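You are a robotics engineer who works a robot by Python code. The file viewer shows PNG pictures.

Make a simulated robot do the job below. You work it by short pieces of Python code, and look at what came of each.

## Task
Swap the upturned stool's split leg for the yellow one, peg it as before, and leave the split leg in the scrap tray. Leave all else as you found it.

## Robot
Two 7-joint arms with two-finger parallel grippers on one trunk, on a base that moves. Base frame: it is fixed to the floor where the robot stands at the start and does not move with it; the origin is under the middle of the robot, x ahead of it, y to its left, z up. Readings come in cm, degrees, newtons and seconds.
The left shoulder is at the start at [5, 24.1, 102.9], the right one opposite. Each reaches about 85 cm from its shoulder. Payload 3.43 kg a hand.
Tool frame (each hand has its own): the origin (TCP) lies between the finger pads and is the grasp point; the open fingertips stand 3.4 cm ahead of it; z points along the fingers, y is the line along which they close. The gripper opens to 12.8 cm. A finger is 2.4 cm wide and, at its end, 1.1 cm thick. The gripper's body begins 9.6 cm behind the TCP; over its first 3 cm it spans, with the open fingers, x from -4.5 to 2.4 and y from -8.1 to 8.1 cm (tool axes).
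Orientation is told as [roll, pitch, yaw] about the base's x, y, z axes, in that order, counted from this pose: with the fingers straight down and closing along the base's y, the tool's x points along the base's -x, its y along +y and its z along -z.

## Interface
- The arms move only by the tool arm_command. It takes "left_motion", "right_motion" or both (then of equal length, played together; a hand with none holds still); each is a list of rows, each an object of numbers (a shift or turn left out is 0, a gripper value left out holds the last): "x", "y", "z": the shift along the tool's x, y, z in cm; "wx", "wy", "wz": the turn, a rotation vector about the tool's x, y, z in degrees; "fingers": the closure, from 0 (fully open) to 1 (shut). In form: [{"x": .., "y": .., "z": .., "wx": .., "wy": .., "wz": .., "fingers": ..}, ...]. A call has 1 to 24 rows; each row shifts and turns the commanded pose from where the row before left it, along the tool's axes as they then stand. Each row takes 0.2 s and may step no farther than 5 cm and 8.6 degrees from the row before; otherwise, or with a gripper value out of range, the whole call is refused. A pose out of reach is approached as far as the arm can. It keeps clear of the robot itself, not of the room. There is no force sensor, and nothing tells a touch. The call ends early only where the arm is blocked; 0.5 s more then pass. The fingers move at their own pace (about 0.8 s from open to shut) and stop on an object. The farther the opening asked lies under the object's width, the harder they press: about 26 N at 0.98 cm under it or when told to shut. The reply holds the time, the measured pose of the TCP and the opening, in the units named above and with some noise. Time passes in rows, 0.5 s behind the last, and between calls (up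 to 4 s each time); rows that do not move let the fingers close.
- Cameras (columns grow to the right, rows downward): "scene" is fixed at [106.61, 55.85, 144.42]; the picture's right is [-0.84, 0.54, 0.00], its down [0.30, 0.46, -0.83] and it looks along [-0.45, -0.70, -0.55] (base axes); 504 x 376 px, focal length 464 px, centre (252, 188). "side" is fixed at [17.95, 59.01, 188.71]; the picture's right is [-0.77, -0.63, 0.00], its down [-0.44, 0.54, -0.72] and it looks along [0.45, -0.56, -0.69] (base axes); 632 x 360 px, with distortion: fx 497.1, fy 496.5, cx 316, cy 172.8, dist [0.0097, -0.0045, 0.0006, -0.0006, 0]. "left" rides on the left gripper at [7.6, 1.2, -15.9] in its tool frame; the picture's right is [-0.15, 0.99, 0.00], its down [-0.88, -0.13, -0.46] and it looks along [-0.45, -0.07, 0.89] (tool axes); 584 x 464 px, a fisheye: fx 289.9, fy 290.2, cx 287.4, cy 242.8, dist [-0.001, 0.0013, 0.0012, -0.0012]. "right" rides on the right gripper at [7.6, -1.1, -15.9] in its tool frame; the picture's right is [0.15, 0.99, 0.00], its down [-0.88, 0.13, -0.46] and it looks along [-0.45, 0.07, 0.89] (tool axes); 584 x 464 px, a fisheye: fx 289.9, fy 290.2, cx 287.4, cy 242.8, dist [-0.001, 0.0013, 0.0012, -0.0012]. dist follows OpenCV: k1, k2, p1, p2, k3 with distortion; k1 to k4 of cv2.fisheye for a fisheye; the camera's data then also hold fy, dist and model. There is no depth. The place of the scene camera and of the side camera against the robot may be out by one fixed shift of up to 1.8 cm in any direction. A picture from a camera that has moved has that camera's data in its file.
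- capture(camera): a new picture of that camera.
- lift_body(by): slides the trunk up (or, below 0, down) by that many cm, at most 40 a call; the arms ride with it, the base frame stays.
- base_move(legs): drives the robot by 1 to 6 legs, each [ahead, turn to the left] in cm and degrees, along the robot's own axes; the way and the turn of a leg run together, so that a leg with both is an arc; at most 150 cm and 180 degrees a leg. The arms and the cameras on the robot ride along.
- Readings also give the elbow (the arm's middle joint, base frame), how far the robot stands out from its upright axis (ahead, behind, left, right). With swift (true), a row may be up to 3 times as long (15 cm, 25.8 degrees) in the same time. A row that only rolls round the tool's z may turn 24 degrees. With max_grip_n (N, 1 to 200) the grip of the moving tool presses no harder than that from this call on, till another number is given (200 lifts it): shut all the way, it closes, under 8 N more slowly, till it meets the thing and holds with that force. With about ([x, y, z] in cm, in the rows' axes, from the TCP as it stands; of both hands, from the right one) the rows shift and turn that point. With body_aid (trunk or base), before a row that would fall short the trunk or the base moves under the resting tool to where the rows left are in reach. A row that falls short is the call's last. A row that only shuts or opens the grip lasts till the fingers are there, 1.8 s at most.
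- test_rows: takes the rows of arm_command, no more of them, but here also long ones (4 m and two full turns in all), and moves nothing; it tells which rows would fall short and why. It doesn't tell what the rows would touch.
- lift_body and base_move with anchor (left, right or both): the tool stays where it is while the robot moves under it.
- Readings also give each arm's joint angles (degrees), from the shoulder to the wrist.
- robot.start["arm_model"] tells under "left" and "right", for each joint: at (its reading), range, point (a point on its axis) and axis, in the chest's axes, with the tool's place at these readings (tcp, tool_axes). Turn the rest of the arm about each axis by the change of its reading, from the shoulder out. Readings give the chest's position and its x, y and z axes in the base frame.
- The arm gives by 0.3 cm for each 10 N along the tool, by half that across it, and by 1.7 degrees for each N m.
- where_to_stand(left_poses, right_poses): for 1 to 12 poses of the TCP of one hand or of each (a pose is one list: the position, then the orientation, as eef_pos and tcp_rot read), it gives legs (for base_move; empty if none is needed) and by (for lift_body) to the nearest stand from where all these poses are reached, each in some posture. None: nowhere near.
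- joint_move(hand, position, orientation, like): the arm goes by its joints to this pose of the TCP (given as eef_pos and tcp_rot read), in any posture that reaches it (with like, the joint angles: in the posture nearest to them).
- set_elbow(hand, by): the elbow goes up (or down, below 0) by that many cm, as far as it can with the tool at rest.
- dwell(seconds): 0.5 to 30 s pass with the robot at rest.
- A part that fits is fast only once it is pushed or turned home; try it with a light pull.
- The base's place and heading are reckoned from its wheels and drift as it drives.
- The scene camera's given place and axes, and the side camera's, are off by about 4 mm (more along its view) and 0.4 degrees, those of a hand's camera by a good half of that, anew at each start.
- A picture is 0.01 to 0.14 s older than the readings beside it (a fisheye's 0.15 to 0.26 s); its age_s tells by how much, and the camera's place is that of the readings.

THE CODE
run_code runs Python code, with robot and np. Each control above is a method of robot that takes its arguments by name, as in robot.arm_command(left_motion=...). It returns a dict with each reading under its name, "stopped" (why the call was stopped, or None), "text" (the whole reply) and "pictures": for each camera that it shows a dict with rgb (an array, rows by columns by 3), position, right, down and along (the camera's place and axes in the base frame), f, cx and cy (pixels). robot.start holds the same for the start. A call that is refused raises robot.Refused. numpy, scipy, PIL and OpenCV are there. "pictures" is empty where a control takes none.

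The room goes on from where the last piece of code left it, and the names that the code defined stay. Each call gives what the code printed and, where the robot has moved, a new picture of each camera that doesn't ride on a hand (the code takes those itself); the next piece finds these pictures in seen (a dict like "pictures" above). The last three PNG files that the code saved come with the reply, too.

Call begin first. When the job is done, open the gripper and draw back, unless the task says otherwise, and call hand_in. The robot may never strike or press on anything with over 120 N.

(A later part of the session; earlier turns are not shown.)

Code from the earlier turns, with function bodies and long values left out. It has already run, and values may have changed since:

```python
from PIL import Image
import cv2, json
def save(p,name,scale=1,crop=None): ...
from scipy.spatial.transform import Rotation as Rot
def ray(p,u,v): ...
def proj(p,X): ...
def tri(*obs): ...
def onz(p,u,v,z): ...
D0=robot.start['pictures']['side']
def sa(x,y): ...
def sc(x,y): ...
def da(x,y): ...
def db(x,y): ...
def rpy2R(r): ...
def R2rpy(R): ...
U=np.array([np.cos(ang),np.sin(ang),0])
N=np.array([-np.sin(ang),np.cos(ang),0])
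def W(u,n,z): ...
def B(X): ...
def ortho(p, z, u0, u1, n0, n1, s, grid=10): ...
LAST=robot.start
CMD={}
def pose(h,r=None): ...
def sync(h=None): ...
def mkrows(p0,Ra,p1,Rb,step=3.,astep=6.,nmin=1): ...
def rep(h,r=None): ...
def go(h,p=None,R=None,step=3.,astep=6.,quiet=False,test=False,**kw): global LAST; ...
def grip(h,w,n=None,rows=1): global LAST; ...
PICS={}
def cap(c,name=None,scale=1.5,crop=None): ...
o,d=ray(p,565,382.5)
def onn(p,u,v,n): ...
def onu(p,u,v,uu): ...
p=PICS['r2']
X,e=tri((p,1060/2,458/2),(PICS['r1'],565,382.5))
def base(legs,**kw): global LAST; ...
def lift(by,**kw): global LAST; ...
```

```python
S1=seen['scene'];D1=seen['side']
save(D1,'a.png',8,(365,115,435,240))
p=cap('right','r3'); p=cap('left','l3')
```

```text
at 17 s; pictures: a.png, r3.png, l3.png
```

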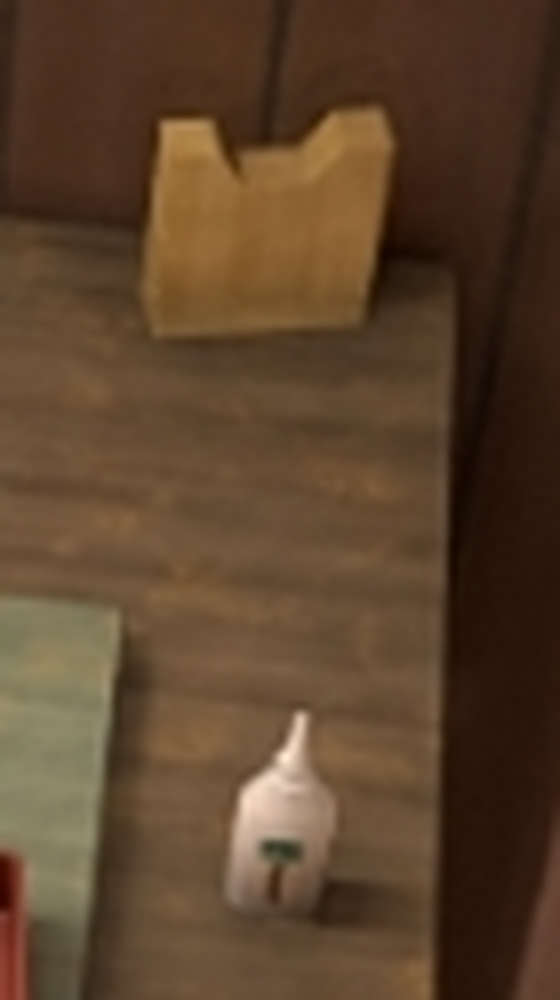

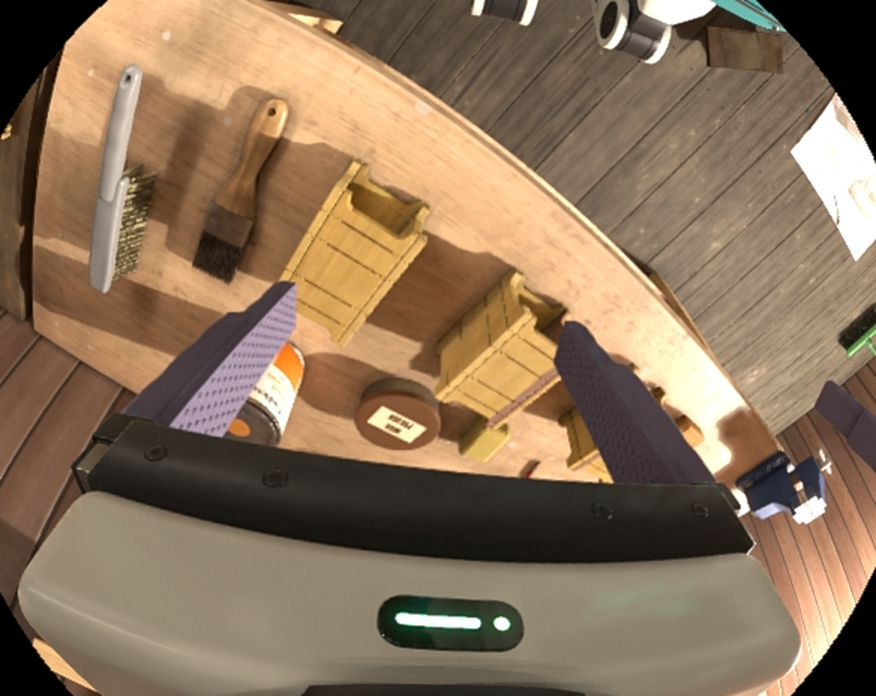

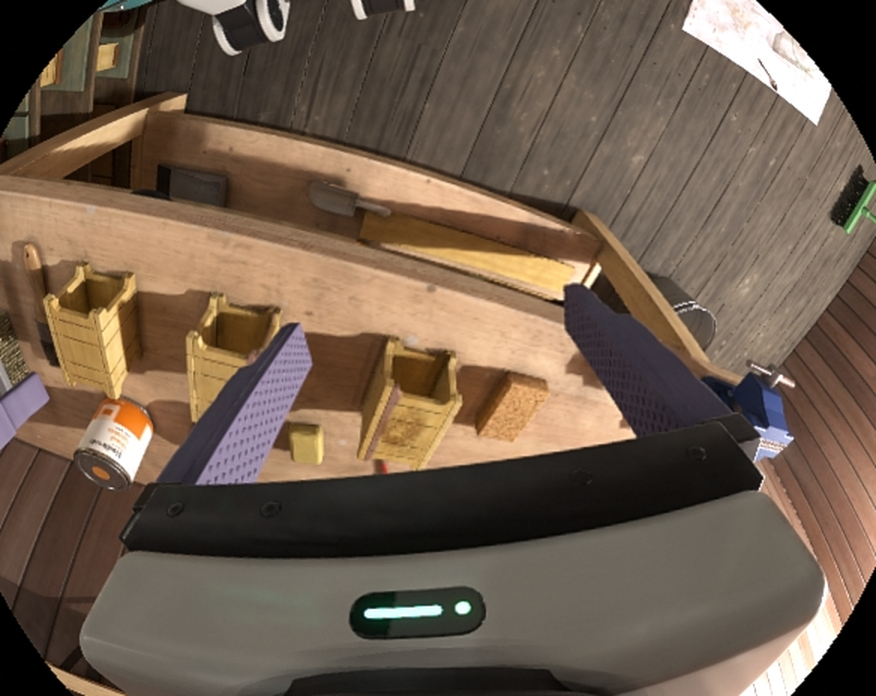

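```python
base([[0,-117]])
lift(-8)
rep('left');rep('right')
p=cap('right','r4'); p=cap('left','l4')
```

```text
base [32.54, 53.61, -60.9] B [54.67 30.73  0.  ] hd -90.3 None [40.0, 28.0, 48.8, 51.7] chest [ 54.88  30.85 110.87]
lift None [32.69, 53.86, 102.87]
left B [ 70.82  -7.17 108.  ] err [0. 0. 0.] rot err [0. 0. 0.] w 12.82 J [141.7, 40.3, -97.1, 106.8, -58.2, 97.9, -112.9] elb [ 98.  10. 123.] stop None
right B [ 34.95  -6.85 108.01] err [0. 0. 0.] rot err [0. 0. 0.] w 12.79 J [142.9, 46.6, -98.3, 108.8, -59.1, 100.2, -117.3] elb [ 10.  12. 121.] stop None
at 24 s; pictures: scene, side, r4.png, l4.png
```

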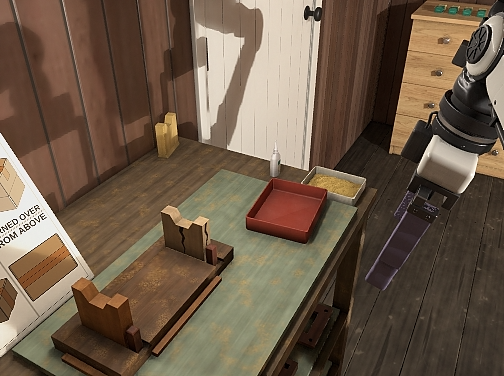

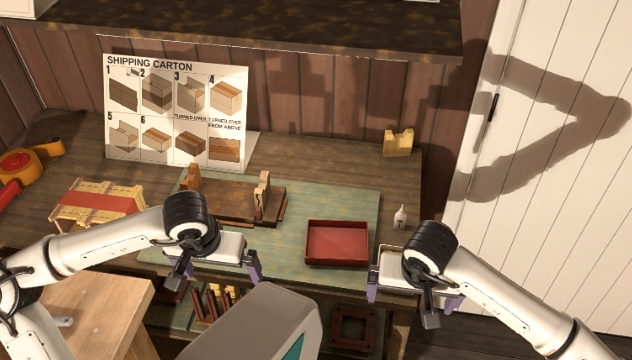

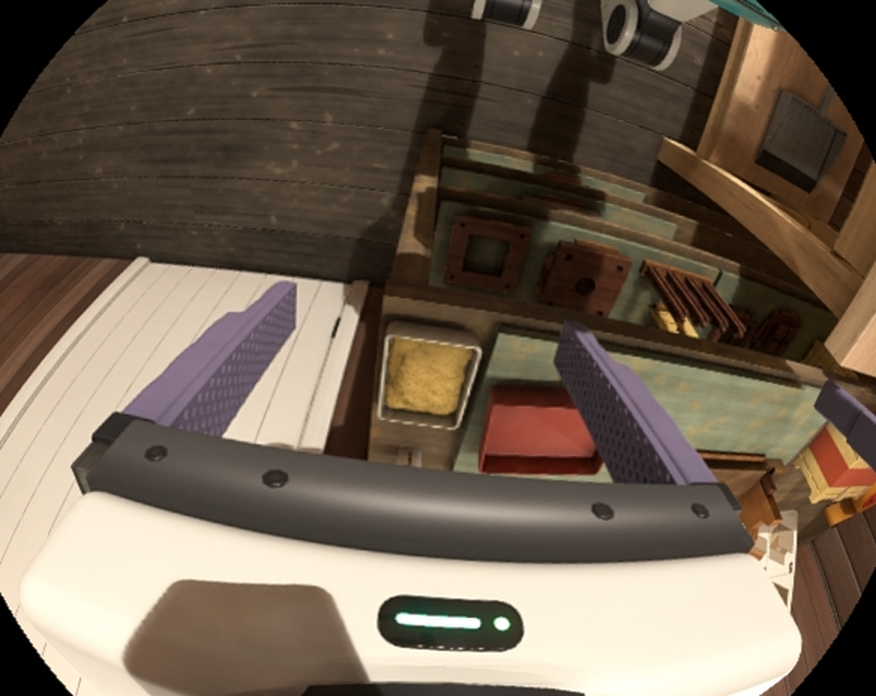

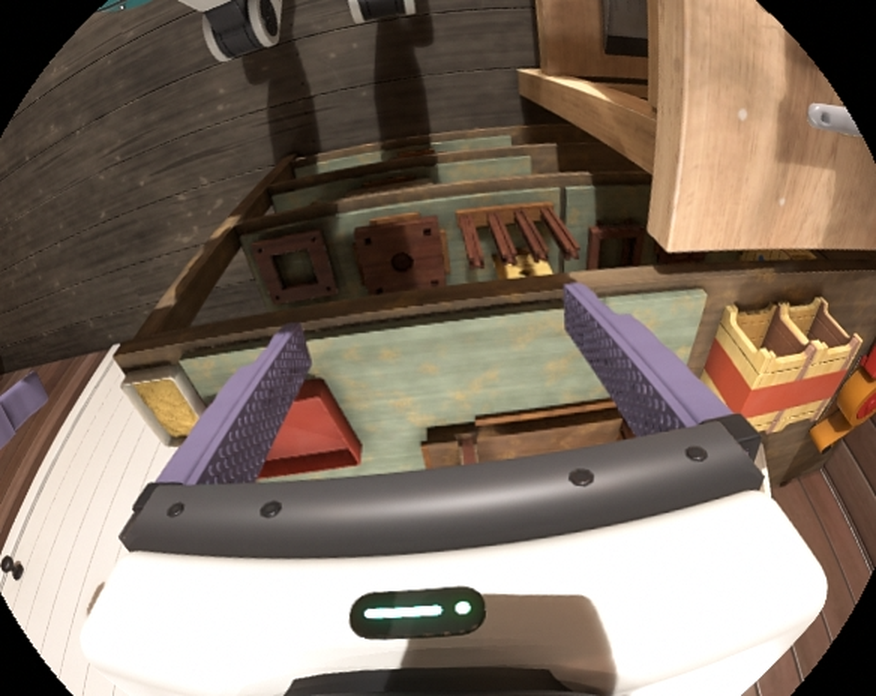

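```python
base([[22,0]])
rep('left');rep('right')
p=cap('right','r5'); p=cap('left','l5',2)
```

```text
base [43.03, 35.93, -60.5] B [55.13 10.18  0.  ] hd -89.9 stopped in leg 1: the robot was blocked (the scanner: something stands in the base's way); the commanded pose is now the measured one [40.0, 28.0, 48.9, 51.7] chest [ 54.94  10.34 102.92]
left B [ 70.9  -27.83 107.88] err [0. 0. 0.] rot err [0. 0. 0.] w 12.82 J [141.6, 40.3, -97.1, 106.9, -58.2, 97.9, -112.8] elb [ 98. -10. 122.] stop stopped in leg 1: the robot was blocked (the scanner: something stands in the base's way); the commanded pose is now the measured one
right B [ 34.97 -27.52 107.87] err [0. 0. 0.] rot err [0. 0. 0.] w 12.79 J [142.9, 46.7, -98.3, 108.8, -59.1, 100.2, -117.3] elb [ 10.  -9. 121.] stop stopped in leg 1: the robot was blocked (the scanner: something stands in the base's way); the commanded pose is now the measured one
at 30 s; pictures: scene, side, r5.png, l5.png
```

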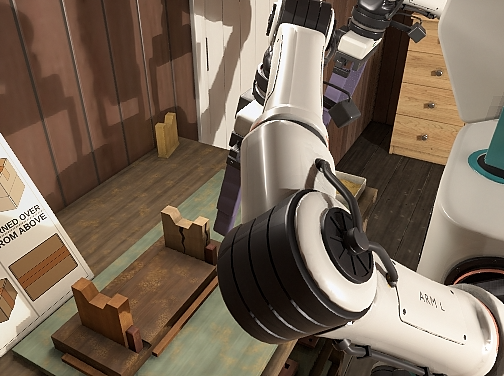

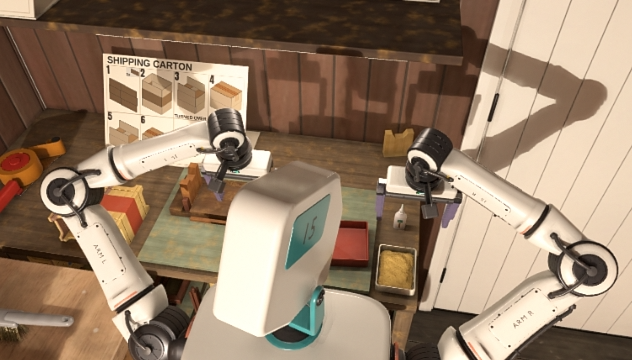

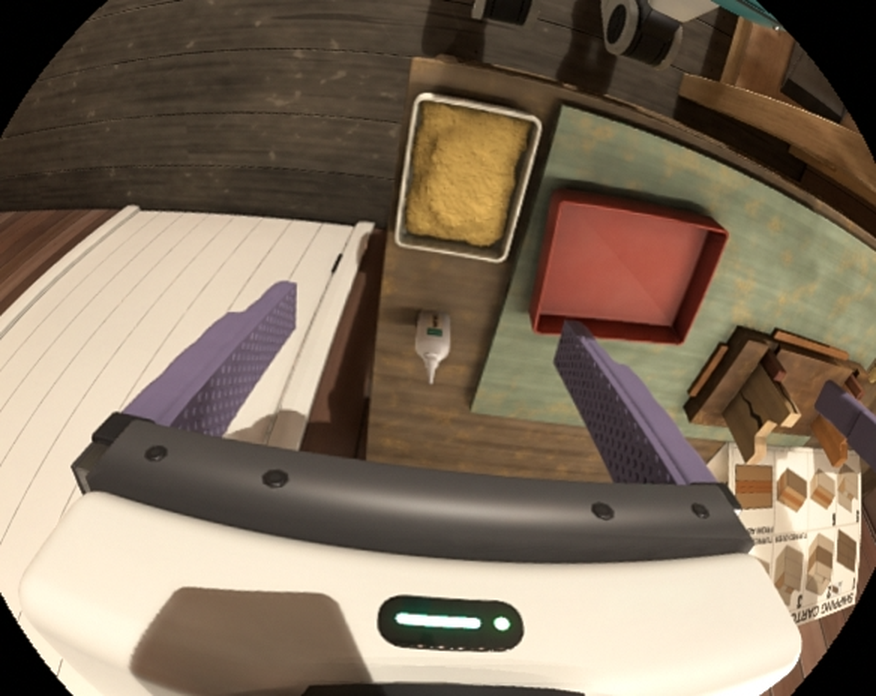

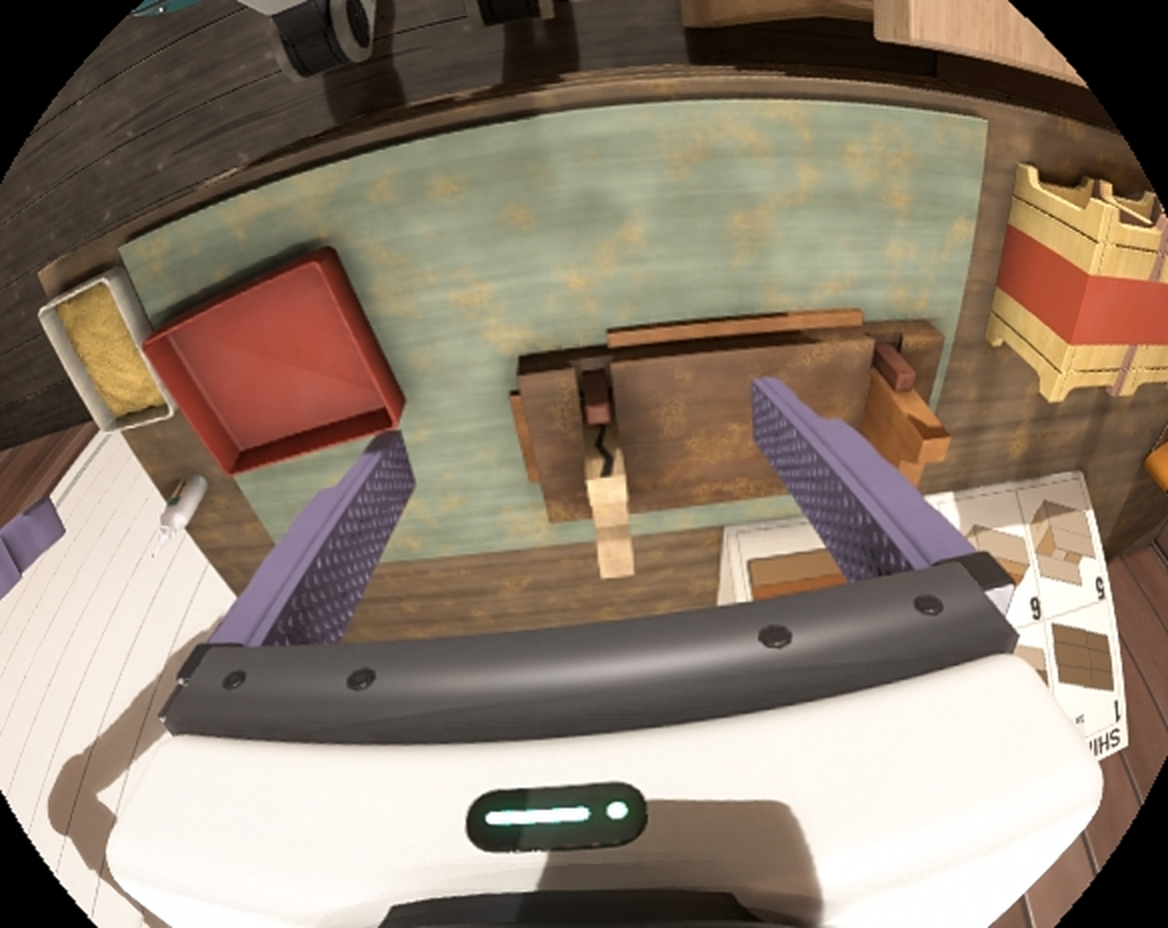

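```python
def RB(tilt=0,yaw=0,roll=0): return rpy2R([roll,-tilt,-60.6+yaw])
def zoom(p,X,half,scale,name=None,rot=True,marks=None):
    c=proj(p,X)[0]; x0,y0=int(c[0]-half),int(c[1]-half)
    im=Image.fromarray(p['rgb']).crop((x0,y0,x0+2*half,y0+2*half)).resize((2*half*scale,)*2,Image.BICUBIC)
    if name: im.save(name)
    print(name,'origin',x0,y0,'scale',scale)
    return np.array(im),x0,y0
go('left',W(72,-37,105),RB(25))
p=cap('left','l6',2)
go('left',W(66,-37,105),RB(25,25))
p=cap('left','l7',2)
go('left',W(76,-37,105),RB(25,-25))
p=cap('left','l8',2)
```

```text
left B [ 72.08 -37.06 104.92] err [ 0.08 -0.06 -0.08] rot err [ 0.4 -0.2 -0. ] w 12.82 J [135.4, 40.0, -101.9, 103.9, -74.4, 88.1, -118.1] elb [ 97. -13. 120.] stop None
left B [ 66.13 -36.8  104.99] err [ 0.13  0.2  -0.01] rot err [ 0.2  0.  -0.1] w 12.82 J [136.4, 22.3, -104.0, 94.9, -72.3, 93.4, -88.4] elb [ 89. -16. 124.] stop None
left B [ 76.01 -36.94 104.98] err [ 0.01  0.06 -0.02] rot err [ 0.   0.1 -0.3] w 12.82 J [130.7, 52.7, -97.1, 104.2, -71.2, 86.0, -151.8] elb [103. -10. 116.] stop None
at 35 s; pictures: scene, side, l6.png, l7.png, l8.png
```

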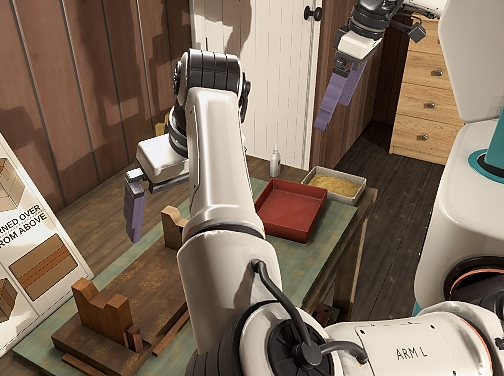

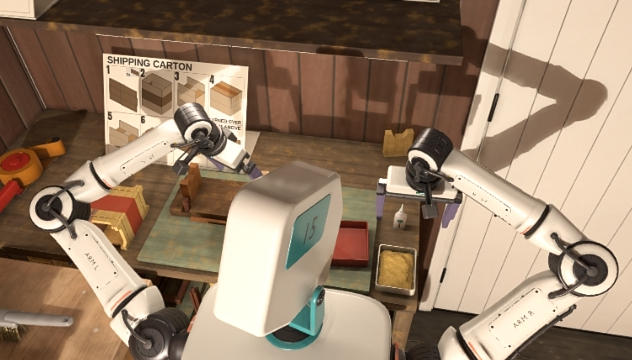

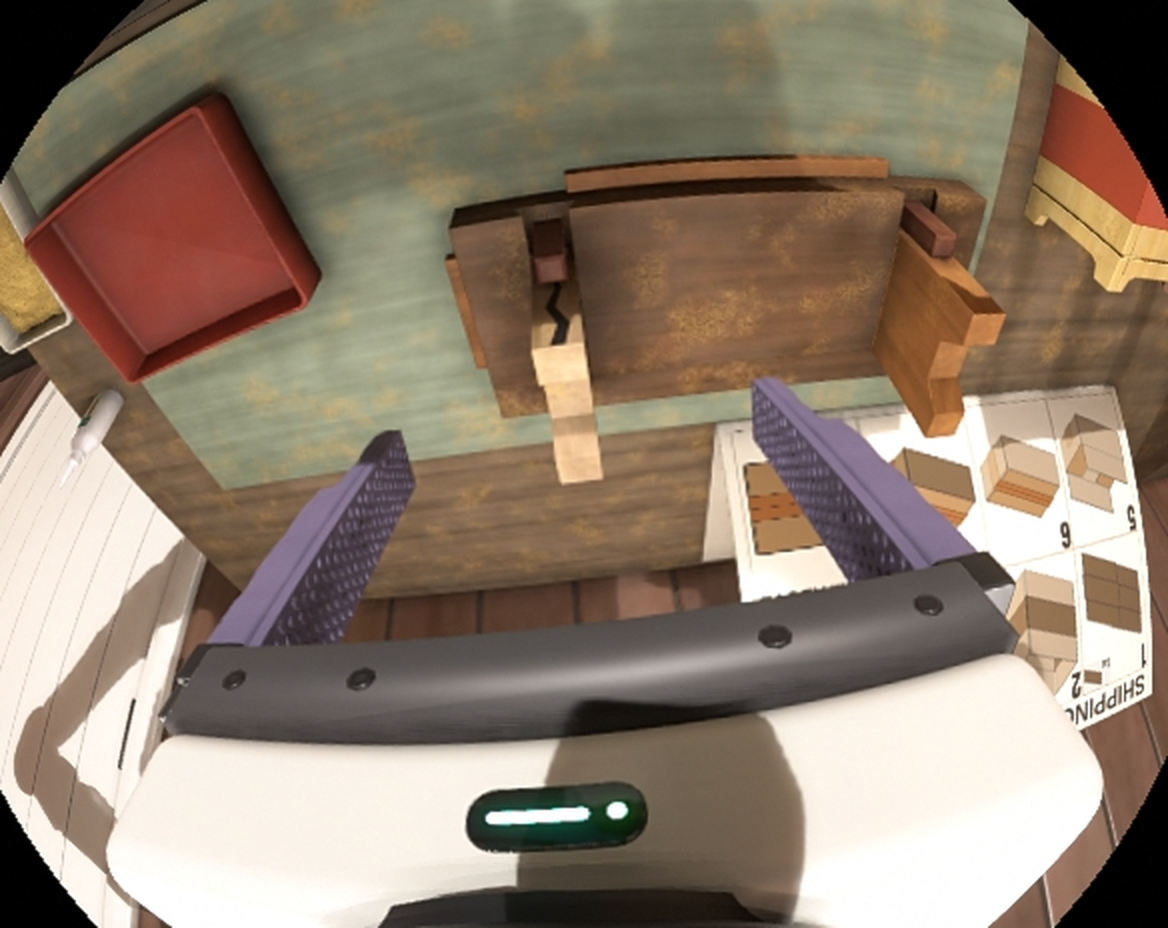

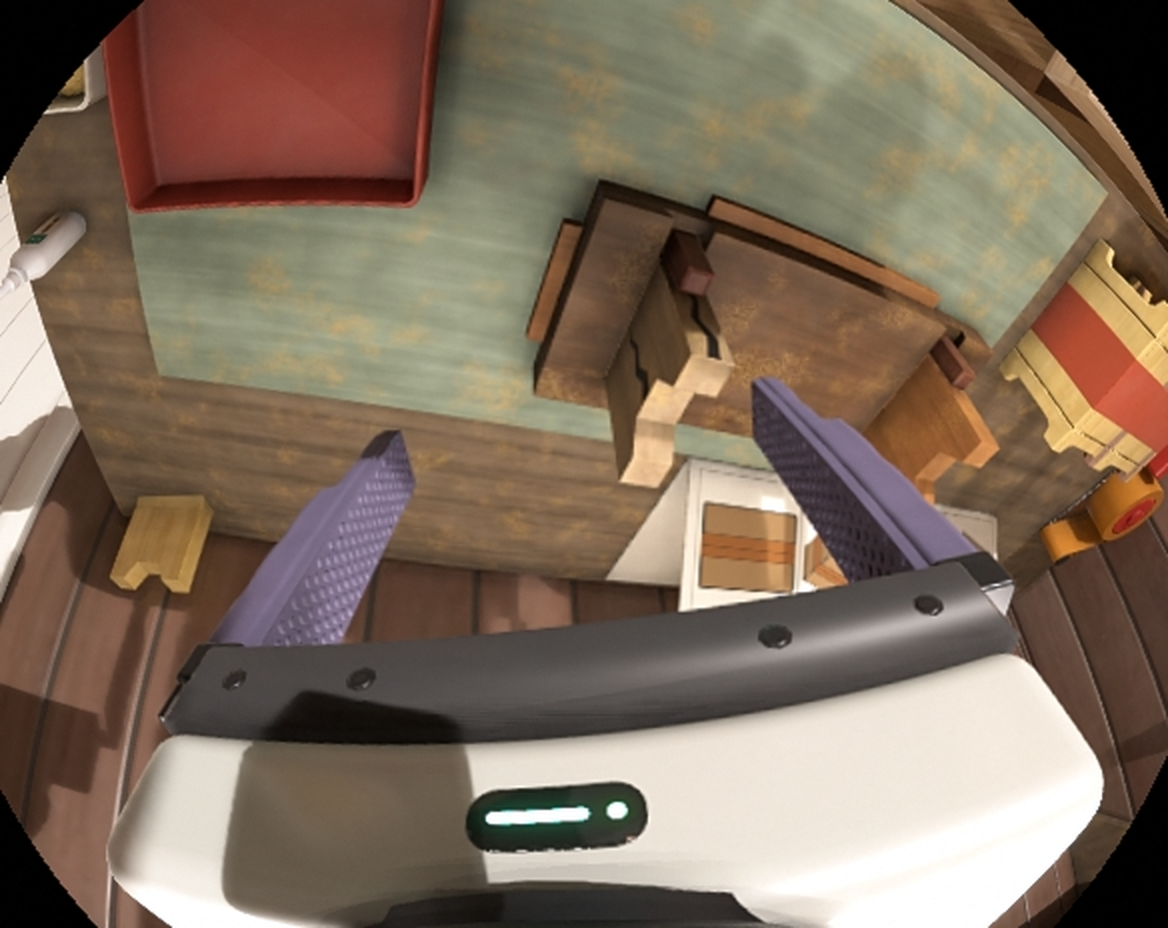

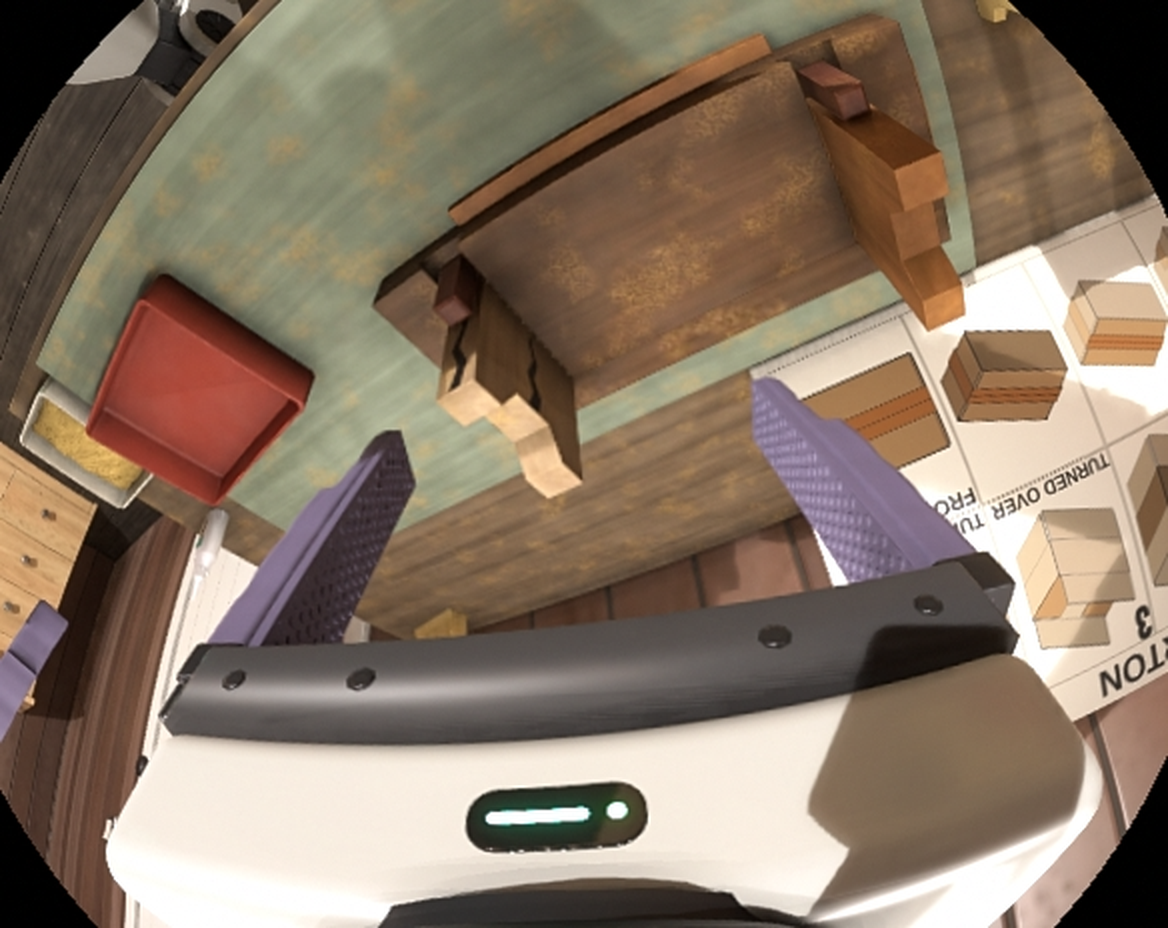

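```python
def zc(p,box,s,name,gam=0.7):
    im=p['rgb'][box[1]:box[3],box[0]:box[2]].astype(float)/255
    im=(im**gam*255).astype(np.uint8)
    im=cv2.resize(im,None,fx=s,fy=s,interpolation=cv2.INTER_CUBIC)
    if name: Image.fromarray(im).save(name)
    return im
zc(PICS['l6'],(210,70,340,250),6,'a.png')
zc(PICS['l7'],(250,80,390,250),6,'b.png')
zc(PICS['l8'],(175,90,315,260),6,'c.png')
```

```text
at 35 s; pictures: a.png, b.png, c.png
```

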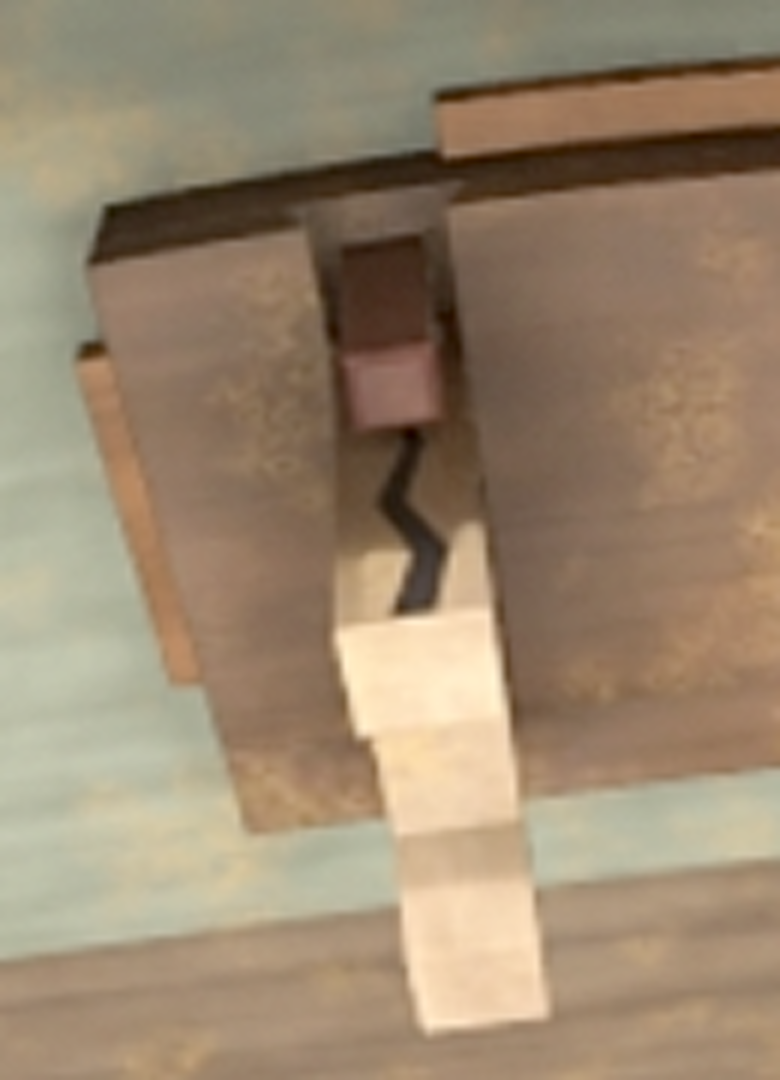

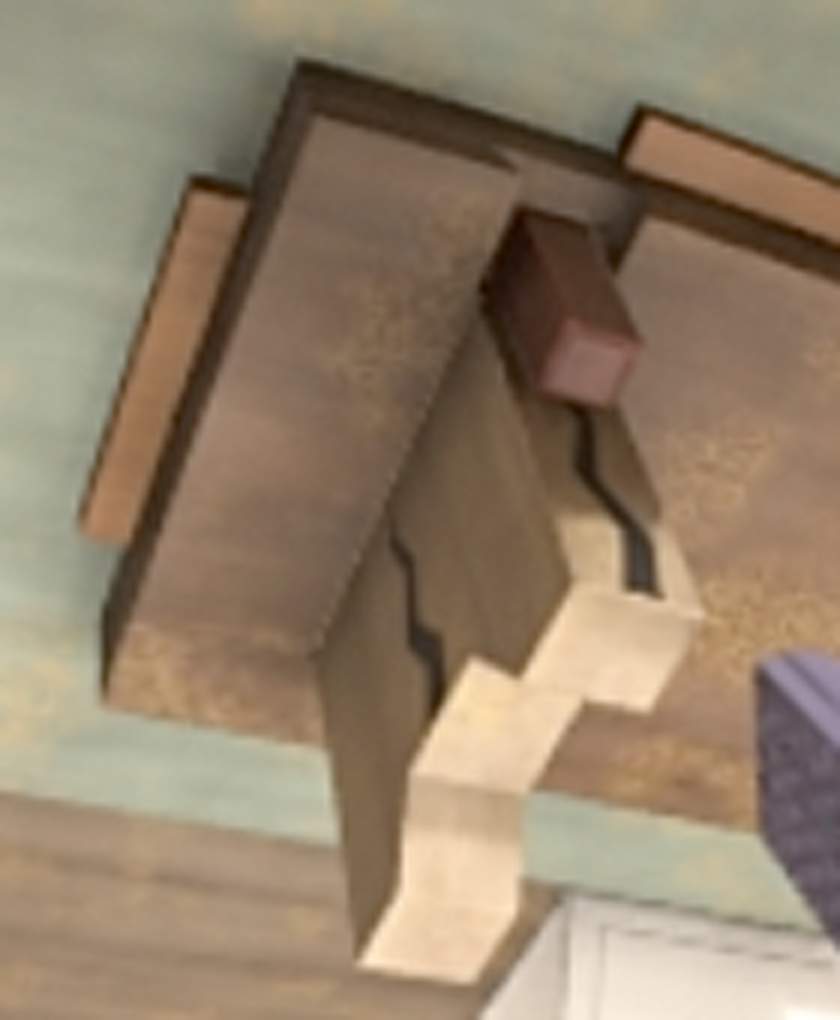

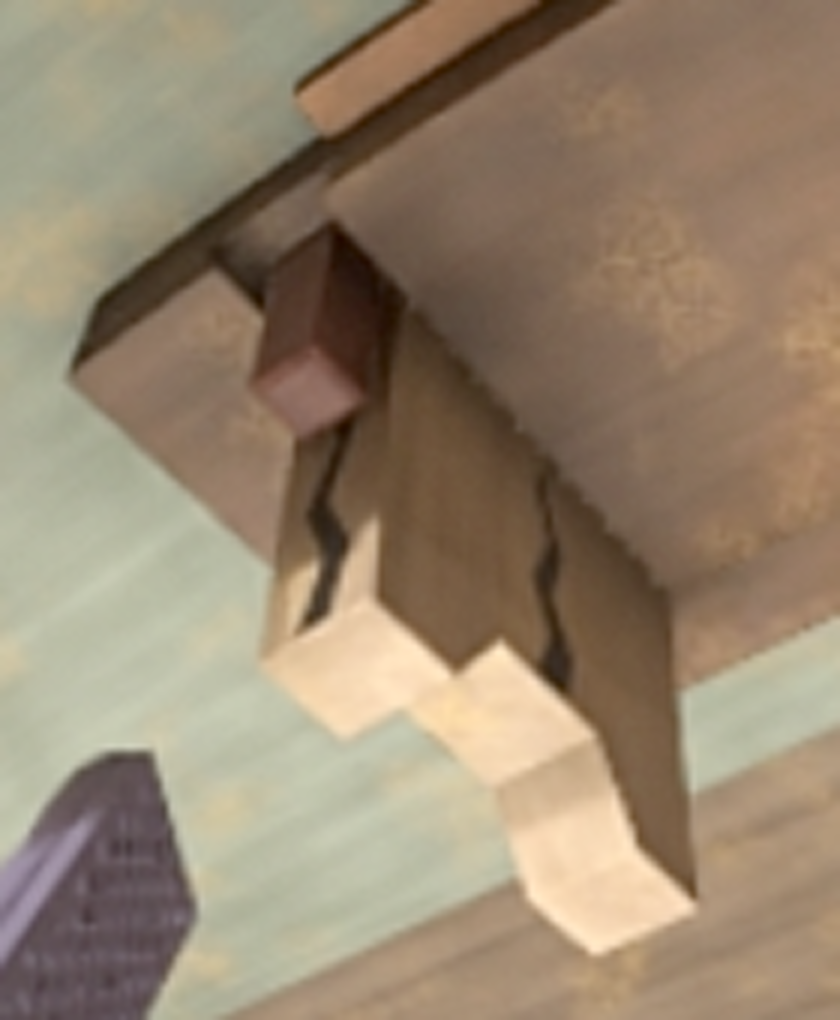

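```python
def mk(name,box,s):
    return lambda x,y:(PICS[name],box[0]+(x+.5)/s-.5,box[1]+(y+.5)/s-.5)
a=mk('l6',(210,70),6);b=mk('l7',(250,80),6);c=mk('l8',(175,90),6)
def T(n,*o):
    X,e=tri(*o); print(n,B(X),e); return B(X)
T('leg front top -u',a(335,628),b(574,584),c(263,658))
T('leg front top +u',a(492,608),b(702,616),c(375,598))
T('leg fh back -u',a(356,738),b(523,680),c(345,740))
T('leg back top -u',a(424,1035),b(358,965),c(597,955))
T('leg back top +u',a(550,1018),b(472,983),c(696,908))
T('notch back -u',a(396,836),b(412,772),c(497,787))
T('seat FR top',a(88,264),b(316,113),c(68,375))
T('seat FR bot',a(107,205),b(299,58),c(100,296))
T('seat BR top',a(248,832),b(104,705))
T('groove lip -u',a(305,229),b(517,175),c(215,268))
T('groove lip +u',a(447,206),b(648,214),c(327,188))
T('groove floor -u',a(285,210),b(495,145))
T('groove floor +u',a(467,180),b(645,190))
T('peg top f-u',a(340,352),b(567,318),c(251,385))
T('peg top f+u',a(437,342),b(641,340),c(316,343))
T('peg top b-u',a(352,432),b(539,393),c(297,440))
T('peg top b+u',a(443,422),b(612,410),c(366,400))
T('peg bot f-u',a(342,247),b(524,210))
T('peg bot f+u',a(422,235),b(586,224),c(333,226))
T('cleat front end',a(436,101),b(645,112),c(296,93))
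T('seat FL top',(PICS['l6'],985/2,198/2),(PICS['l8'],897/2,25/2),(PICS['l7'],990/2,353/2))
T('leg back base -u/+u',b(316,655),a(372,745))
```

```text
leg front top -u [ 70.61 -35.74  99.34] [0.36, 0.19, 0.18]
leg front top +u [ 72.51 -35.76  99.39] [0.36, 0.24, 0.12]
leg fh back -u [ 70.58 -37.42  99.49] [0.36, 0.24, 0.12]
leg back top -u [ 70.52 -43.56  99.49] [0.32, 0.2, 0.13]
leg back top +u [ 72.45 -43.47  99.55] [0.33, 0.18, 0.15]
notch back -u [ 70.59 -40.85  97.86] [0.35, 0.23, 0.12]
seat FR top [ 67.15 -33.5   91.99] [0.56, 0.32, 0.24]
seat FR bot [ 67.16 -33.59  89.46] [0.6, 0.32, 0.29]
seat BR top [ 67.1  -45.94  92.03] [0.31, 0.31]
groove lip -u [ 70.45 -33.59  91.95] [0.58, 0.34, 0.25]
groove lip +u [ 72.68 -33.59  91.9 ] [0.58, 0.36, 0.23]
groove floor -u [ 70.21 -33.74  90.99] [0.48, 0.48]
groove floor +u [ 73.   -33.79  90.75] [0.51, 0.51]
peg top f-u [ 70.93 -34.38  94.8 ] [0.45, 0.28, 0.18]
peg top f+u [ 72.19 -34.41  94.79] [0.51, 0.33, 0.18]
peg top b-u [ 70.91 -35.5   95.08] [0.46, 0.23, 0.24]
peg top b+u [ 72.16 -35.57  95.  ] [0.51, 0.31, 0.2]
peg bot f-u [ 70.99 -34.5   91.26] [0.4, 0.4]
peg bot f+u [ 72.13 -34.35  91.27] [0.55, 0.38, 0.18]
cleat front end [ 72.69 -32.55  90.07] [0.61, 0.38, 0.23]
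seat FL top [ 94.67 -33.84  92.01] [0.53, 0.14, 0.44]
leg back base -u/+u [ 70.03 -42.59  93.68] [0.43, 0.43]
at 35 s; pictures: none, as the robot has not moved
```

```python
def cap(c,name=None,scale=1.5,crop=None,wait=0.7,sv=True):
    global LAST
    ps=[]
    if wait:
        LAST=robot.dwell(seconds=wait)
    r=robot.capture(camera=c); p=r['pictures'][c]
    if c in('left','right'):
        p['tcp']=pose(c); p['cmd']=CMD[c]; p['hand']=c; p['J']=LAST[c+'_joint angles']
    if name:
        PICS[name]=p
        if sv: save(p,name+'.png',scale,crop)
    return p
views=[((76,-37,105),(25,-25,0)),((72,-37,105),(25,0,0)),((66,-37,105),(25,25,0)),((71.5,-38,105),(0,0,0)),((71.5,-40,99),(30,0,0)),((71.5,-34,99),(40,0,0)),((70,-33,106),(10,40,0)),((74,-33,106),(10,-40,0))]
for i,(q,o) in enumerate(views):
    if i==6: go('left',W(71.5,-34,106),quiet=True)
    go('left',W(*q),RB(*o))
    p=cap('left','c%d'%i,2,sv=i in(3,4,5))
    pt,Rt=p['tcp']; Rc=np.stack([p['right'],p['down'],p['along']],1)
    print('   cam in tool',(Rt.T@(p['position']-pt)).round(2),Rot.from_matrix(Rt.T@Rc).as_rotvec(degrees=True).round(2))
```

```text
left B [ 76.01 -36.94 104.97] err [ 0.01  0.06 -0.03] rot err [ 0.1  0.2 -0.4] w 12.82 J [130.7, 52.7, -97.1, 104.2, -71.2, 86.0, -151.8] elb [103. -10. 116.] stop None
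   cam in tool [  7.69   0.98 -15.88] [-20.09 -23.15  96.32]
left B [ 72.07 -36.88 105.05] err [0.07 0.12 0.05] rot err [-0.1  0.1 -0. ] w 12.82 J [134.9, 40.6, -101.1, 104.6, -74.9, 88.2, -117.9] elb [ 98. -13. 120.] stop None
   cam in tool [  7.57   1.1  -15.88] [-19.81 -23.32  96.56]
left B [ 66.17 -37.03 104.97] err [ 0.17 -0.03 -0.03] rot err [ 0.2  0.  -0.3] w 12.82 J [136.9, 22.4, -104.6, 95.1, -71.9, 93.0, -88.8] elb [ 89. -15. 124.] stop None
   cam in tool [  7.88   1.09 -15.97] [-20.06 -23.26  96.44]
left B [ 71.54 -37.95 105.05] err [0.04 0.05 0.05] rot err [ 0.   0.5 -0.4] w 12.82 J [126.4, 28.0, -99.2, 74.7, -60.4, 105.8, -132.0] elb [ 92. -18. 119.] stop None
   cam in tool [  7.74   1.09 -15.76] [-20.1  -23.42  96.37]
left B [ 71.61 -39.99  98.96] err [ 0.11  0.01 -0.04] rot err [-0.2  0.2 -0.1] w 12.82 J [128.0, 41.8, -104.2, 110.9, -87.6, 79.4, -112.0] elb [ 98. -14. 117.] stop None
   cam in tool [  7.77   0.91 -15.95] [-19.95 -23.13  96.4 ]
left B [ 71.6  -33.93  99.02] err [0.1  0.07 0.02] rot err [-0.   0.2 -0.1] w 12.82 J [133.7, 47.9, -104.1, 131.1, -95.6, 79.4, -96.5] elb [101. -11. 118.] stop None
   cam in tool [  7.73   1.08 -15.89] [-20.11 -23.34  96.41]
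left B [ 70.16 -32.98 106.  ] err [0.16 0.02 0.  ] rot err [ 0.3 -0.  -0.3] w 12.82 J [136.2, 29.2, -102.9, 91.5, -59.6, 101.8, -80.8] elb [ 93. -15. 123.] stop None
   cam in tool [  7.81   1.19 -15.94] [-20.01 -23.34  96.38]
left B [ 73.91 -32.85 105.86] err [-0.09  0.15 -0.14] rot err [ 0.2  0.2 -0.2] w 12.82 J [127.0, 43.8, -90.1, 95.6, -62.3, 102.0, -163.3] elb [ 99. -14. 117.] stop None
   cam in tool [  7.74   1.11 -15.96] [-20.18 -23.13  96.38]
at 54 s; pictures: scene, side, c3.png, c4.png, c5.png
```

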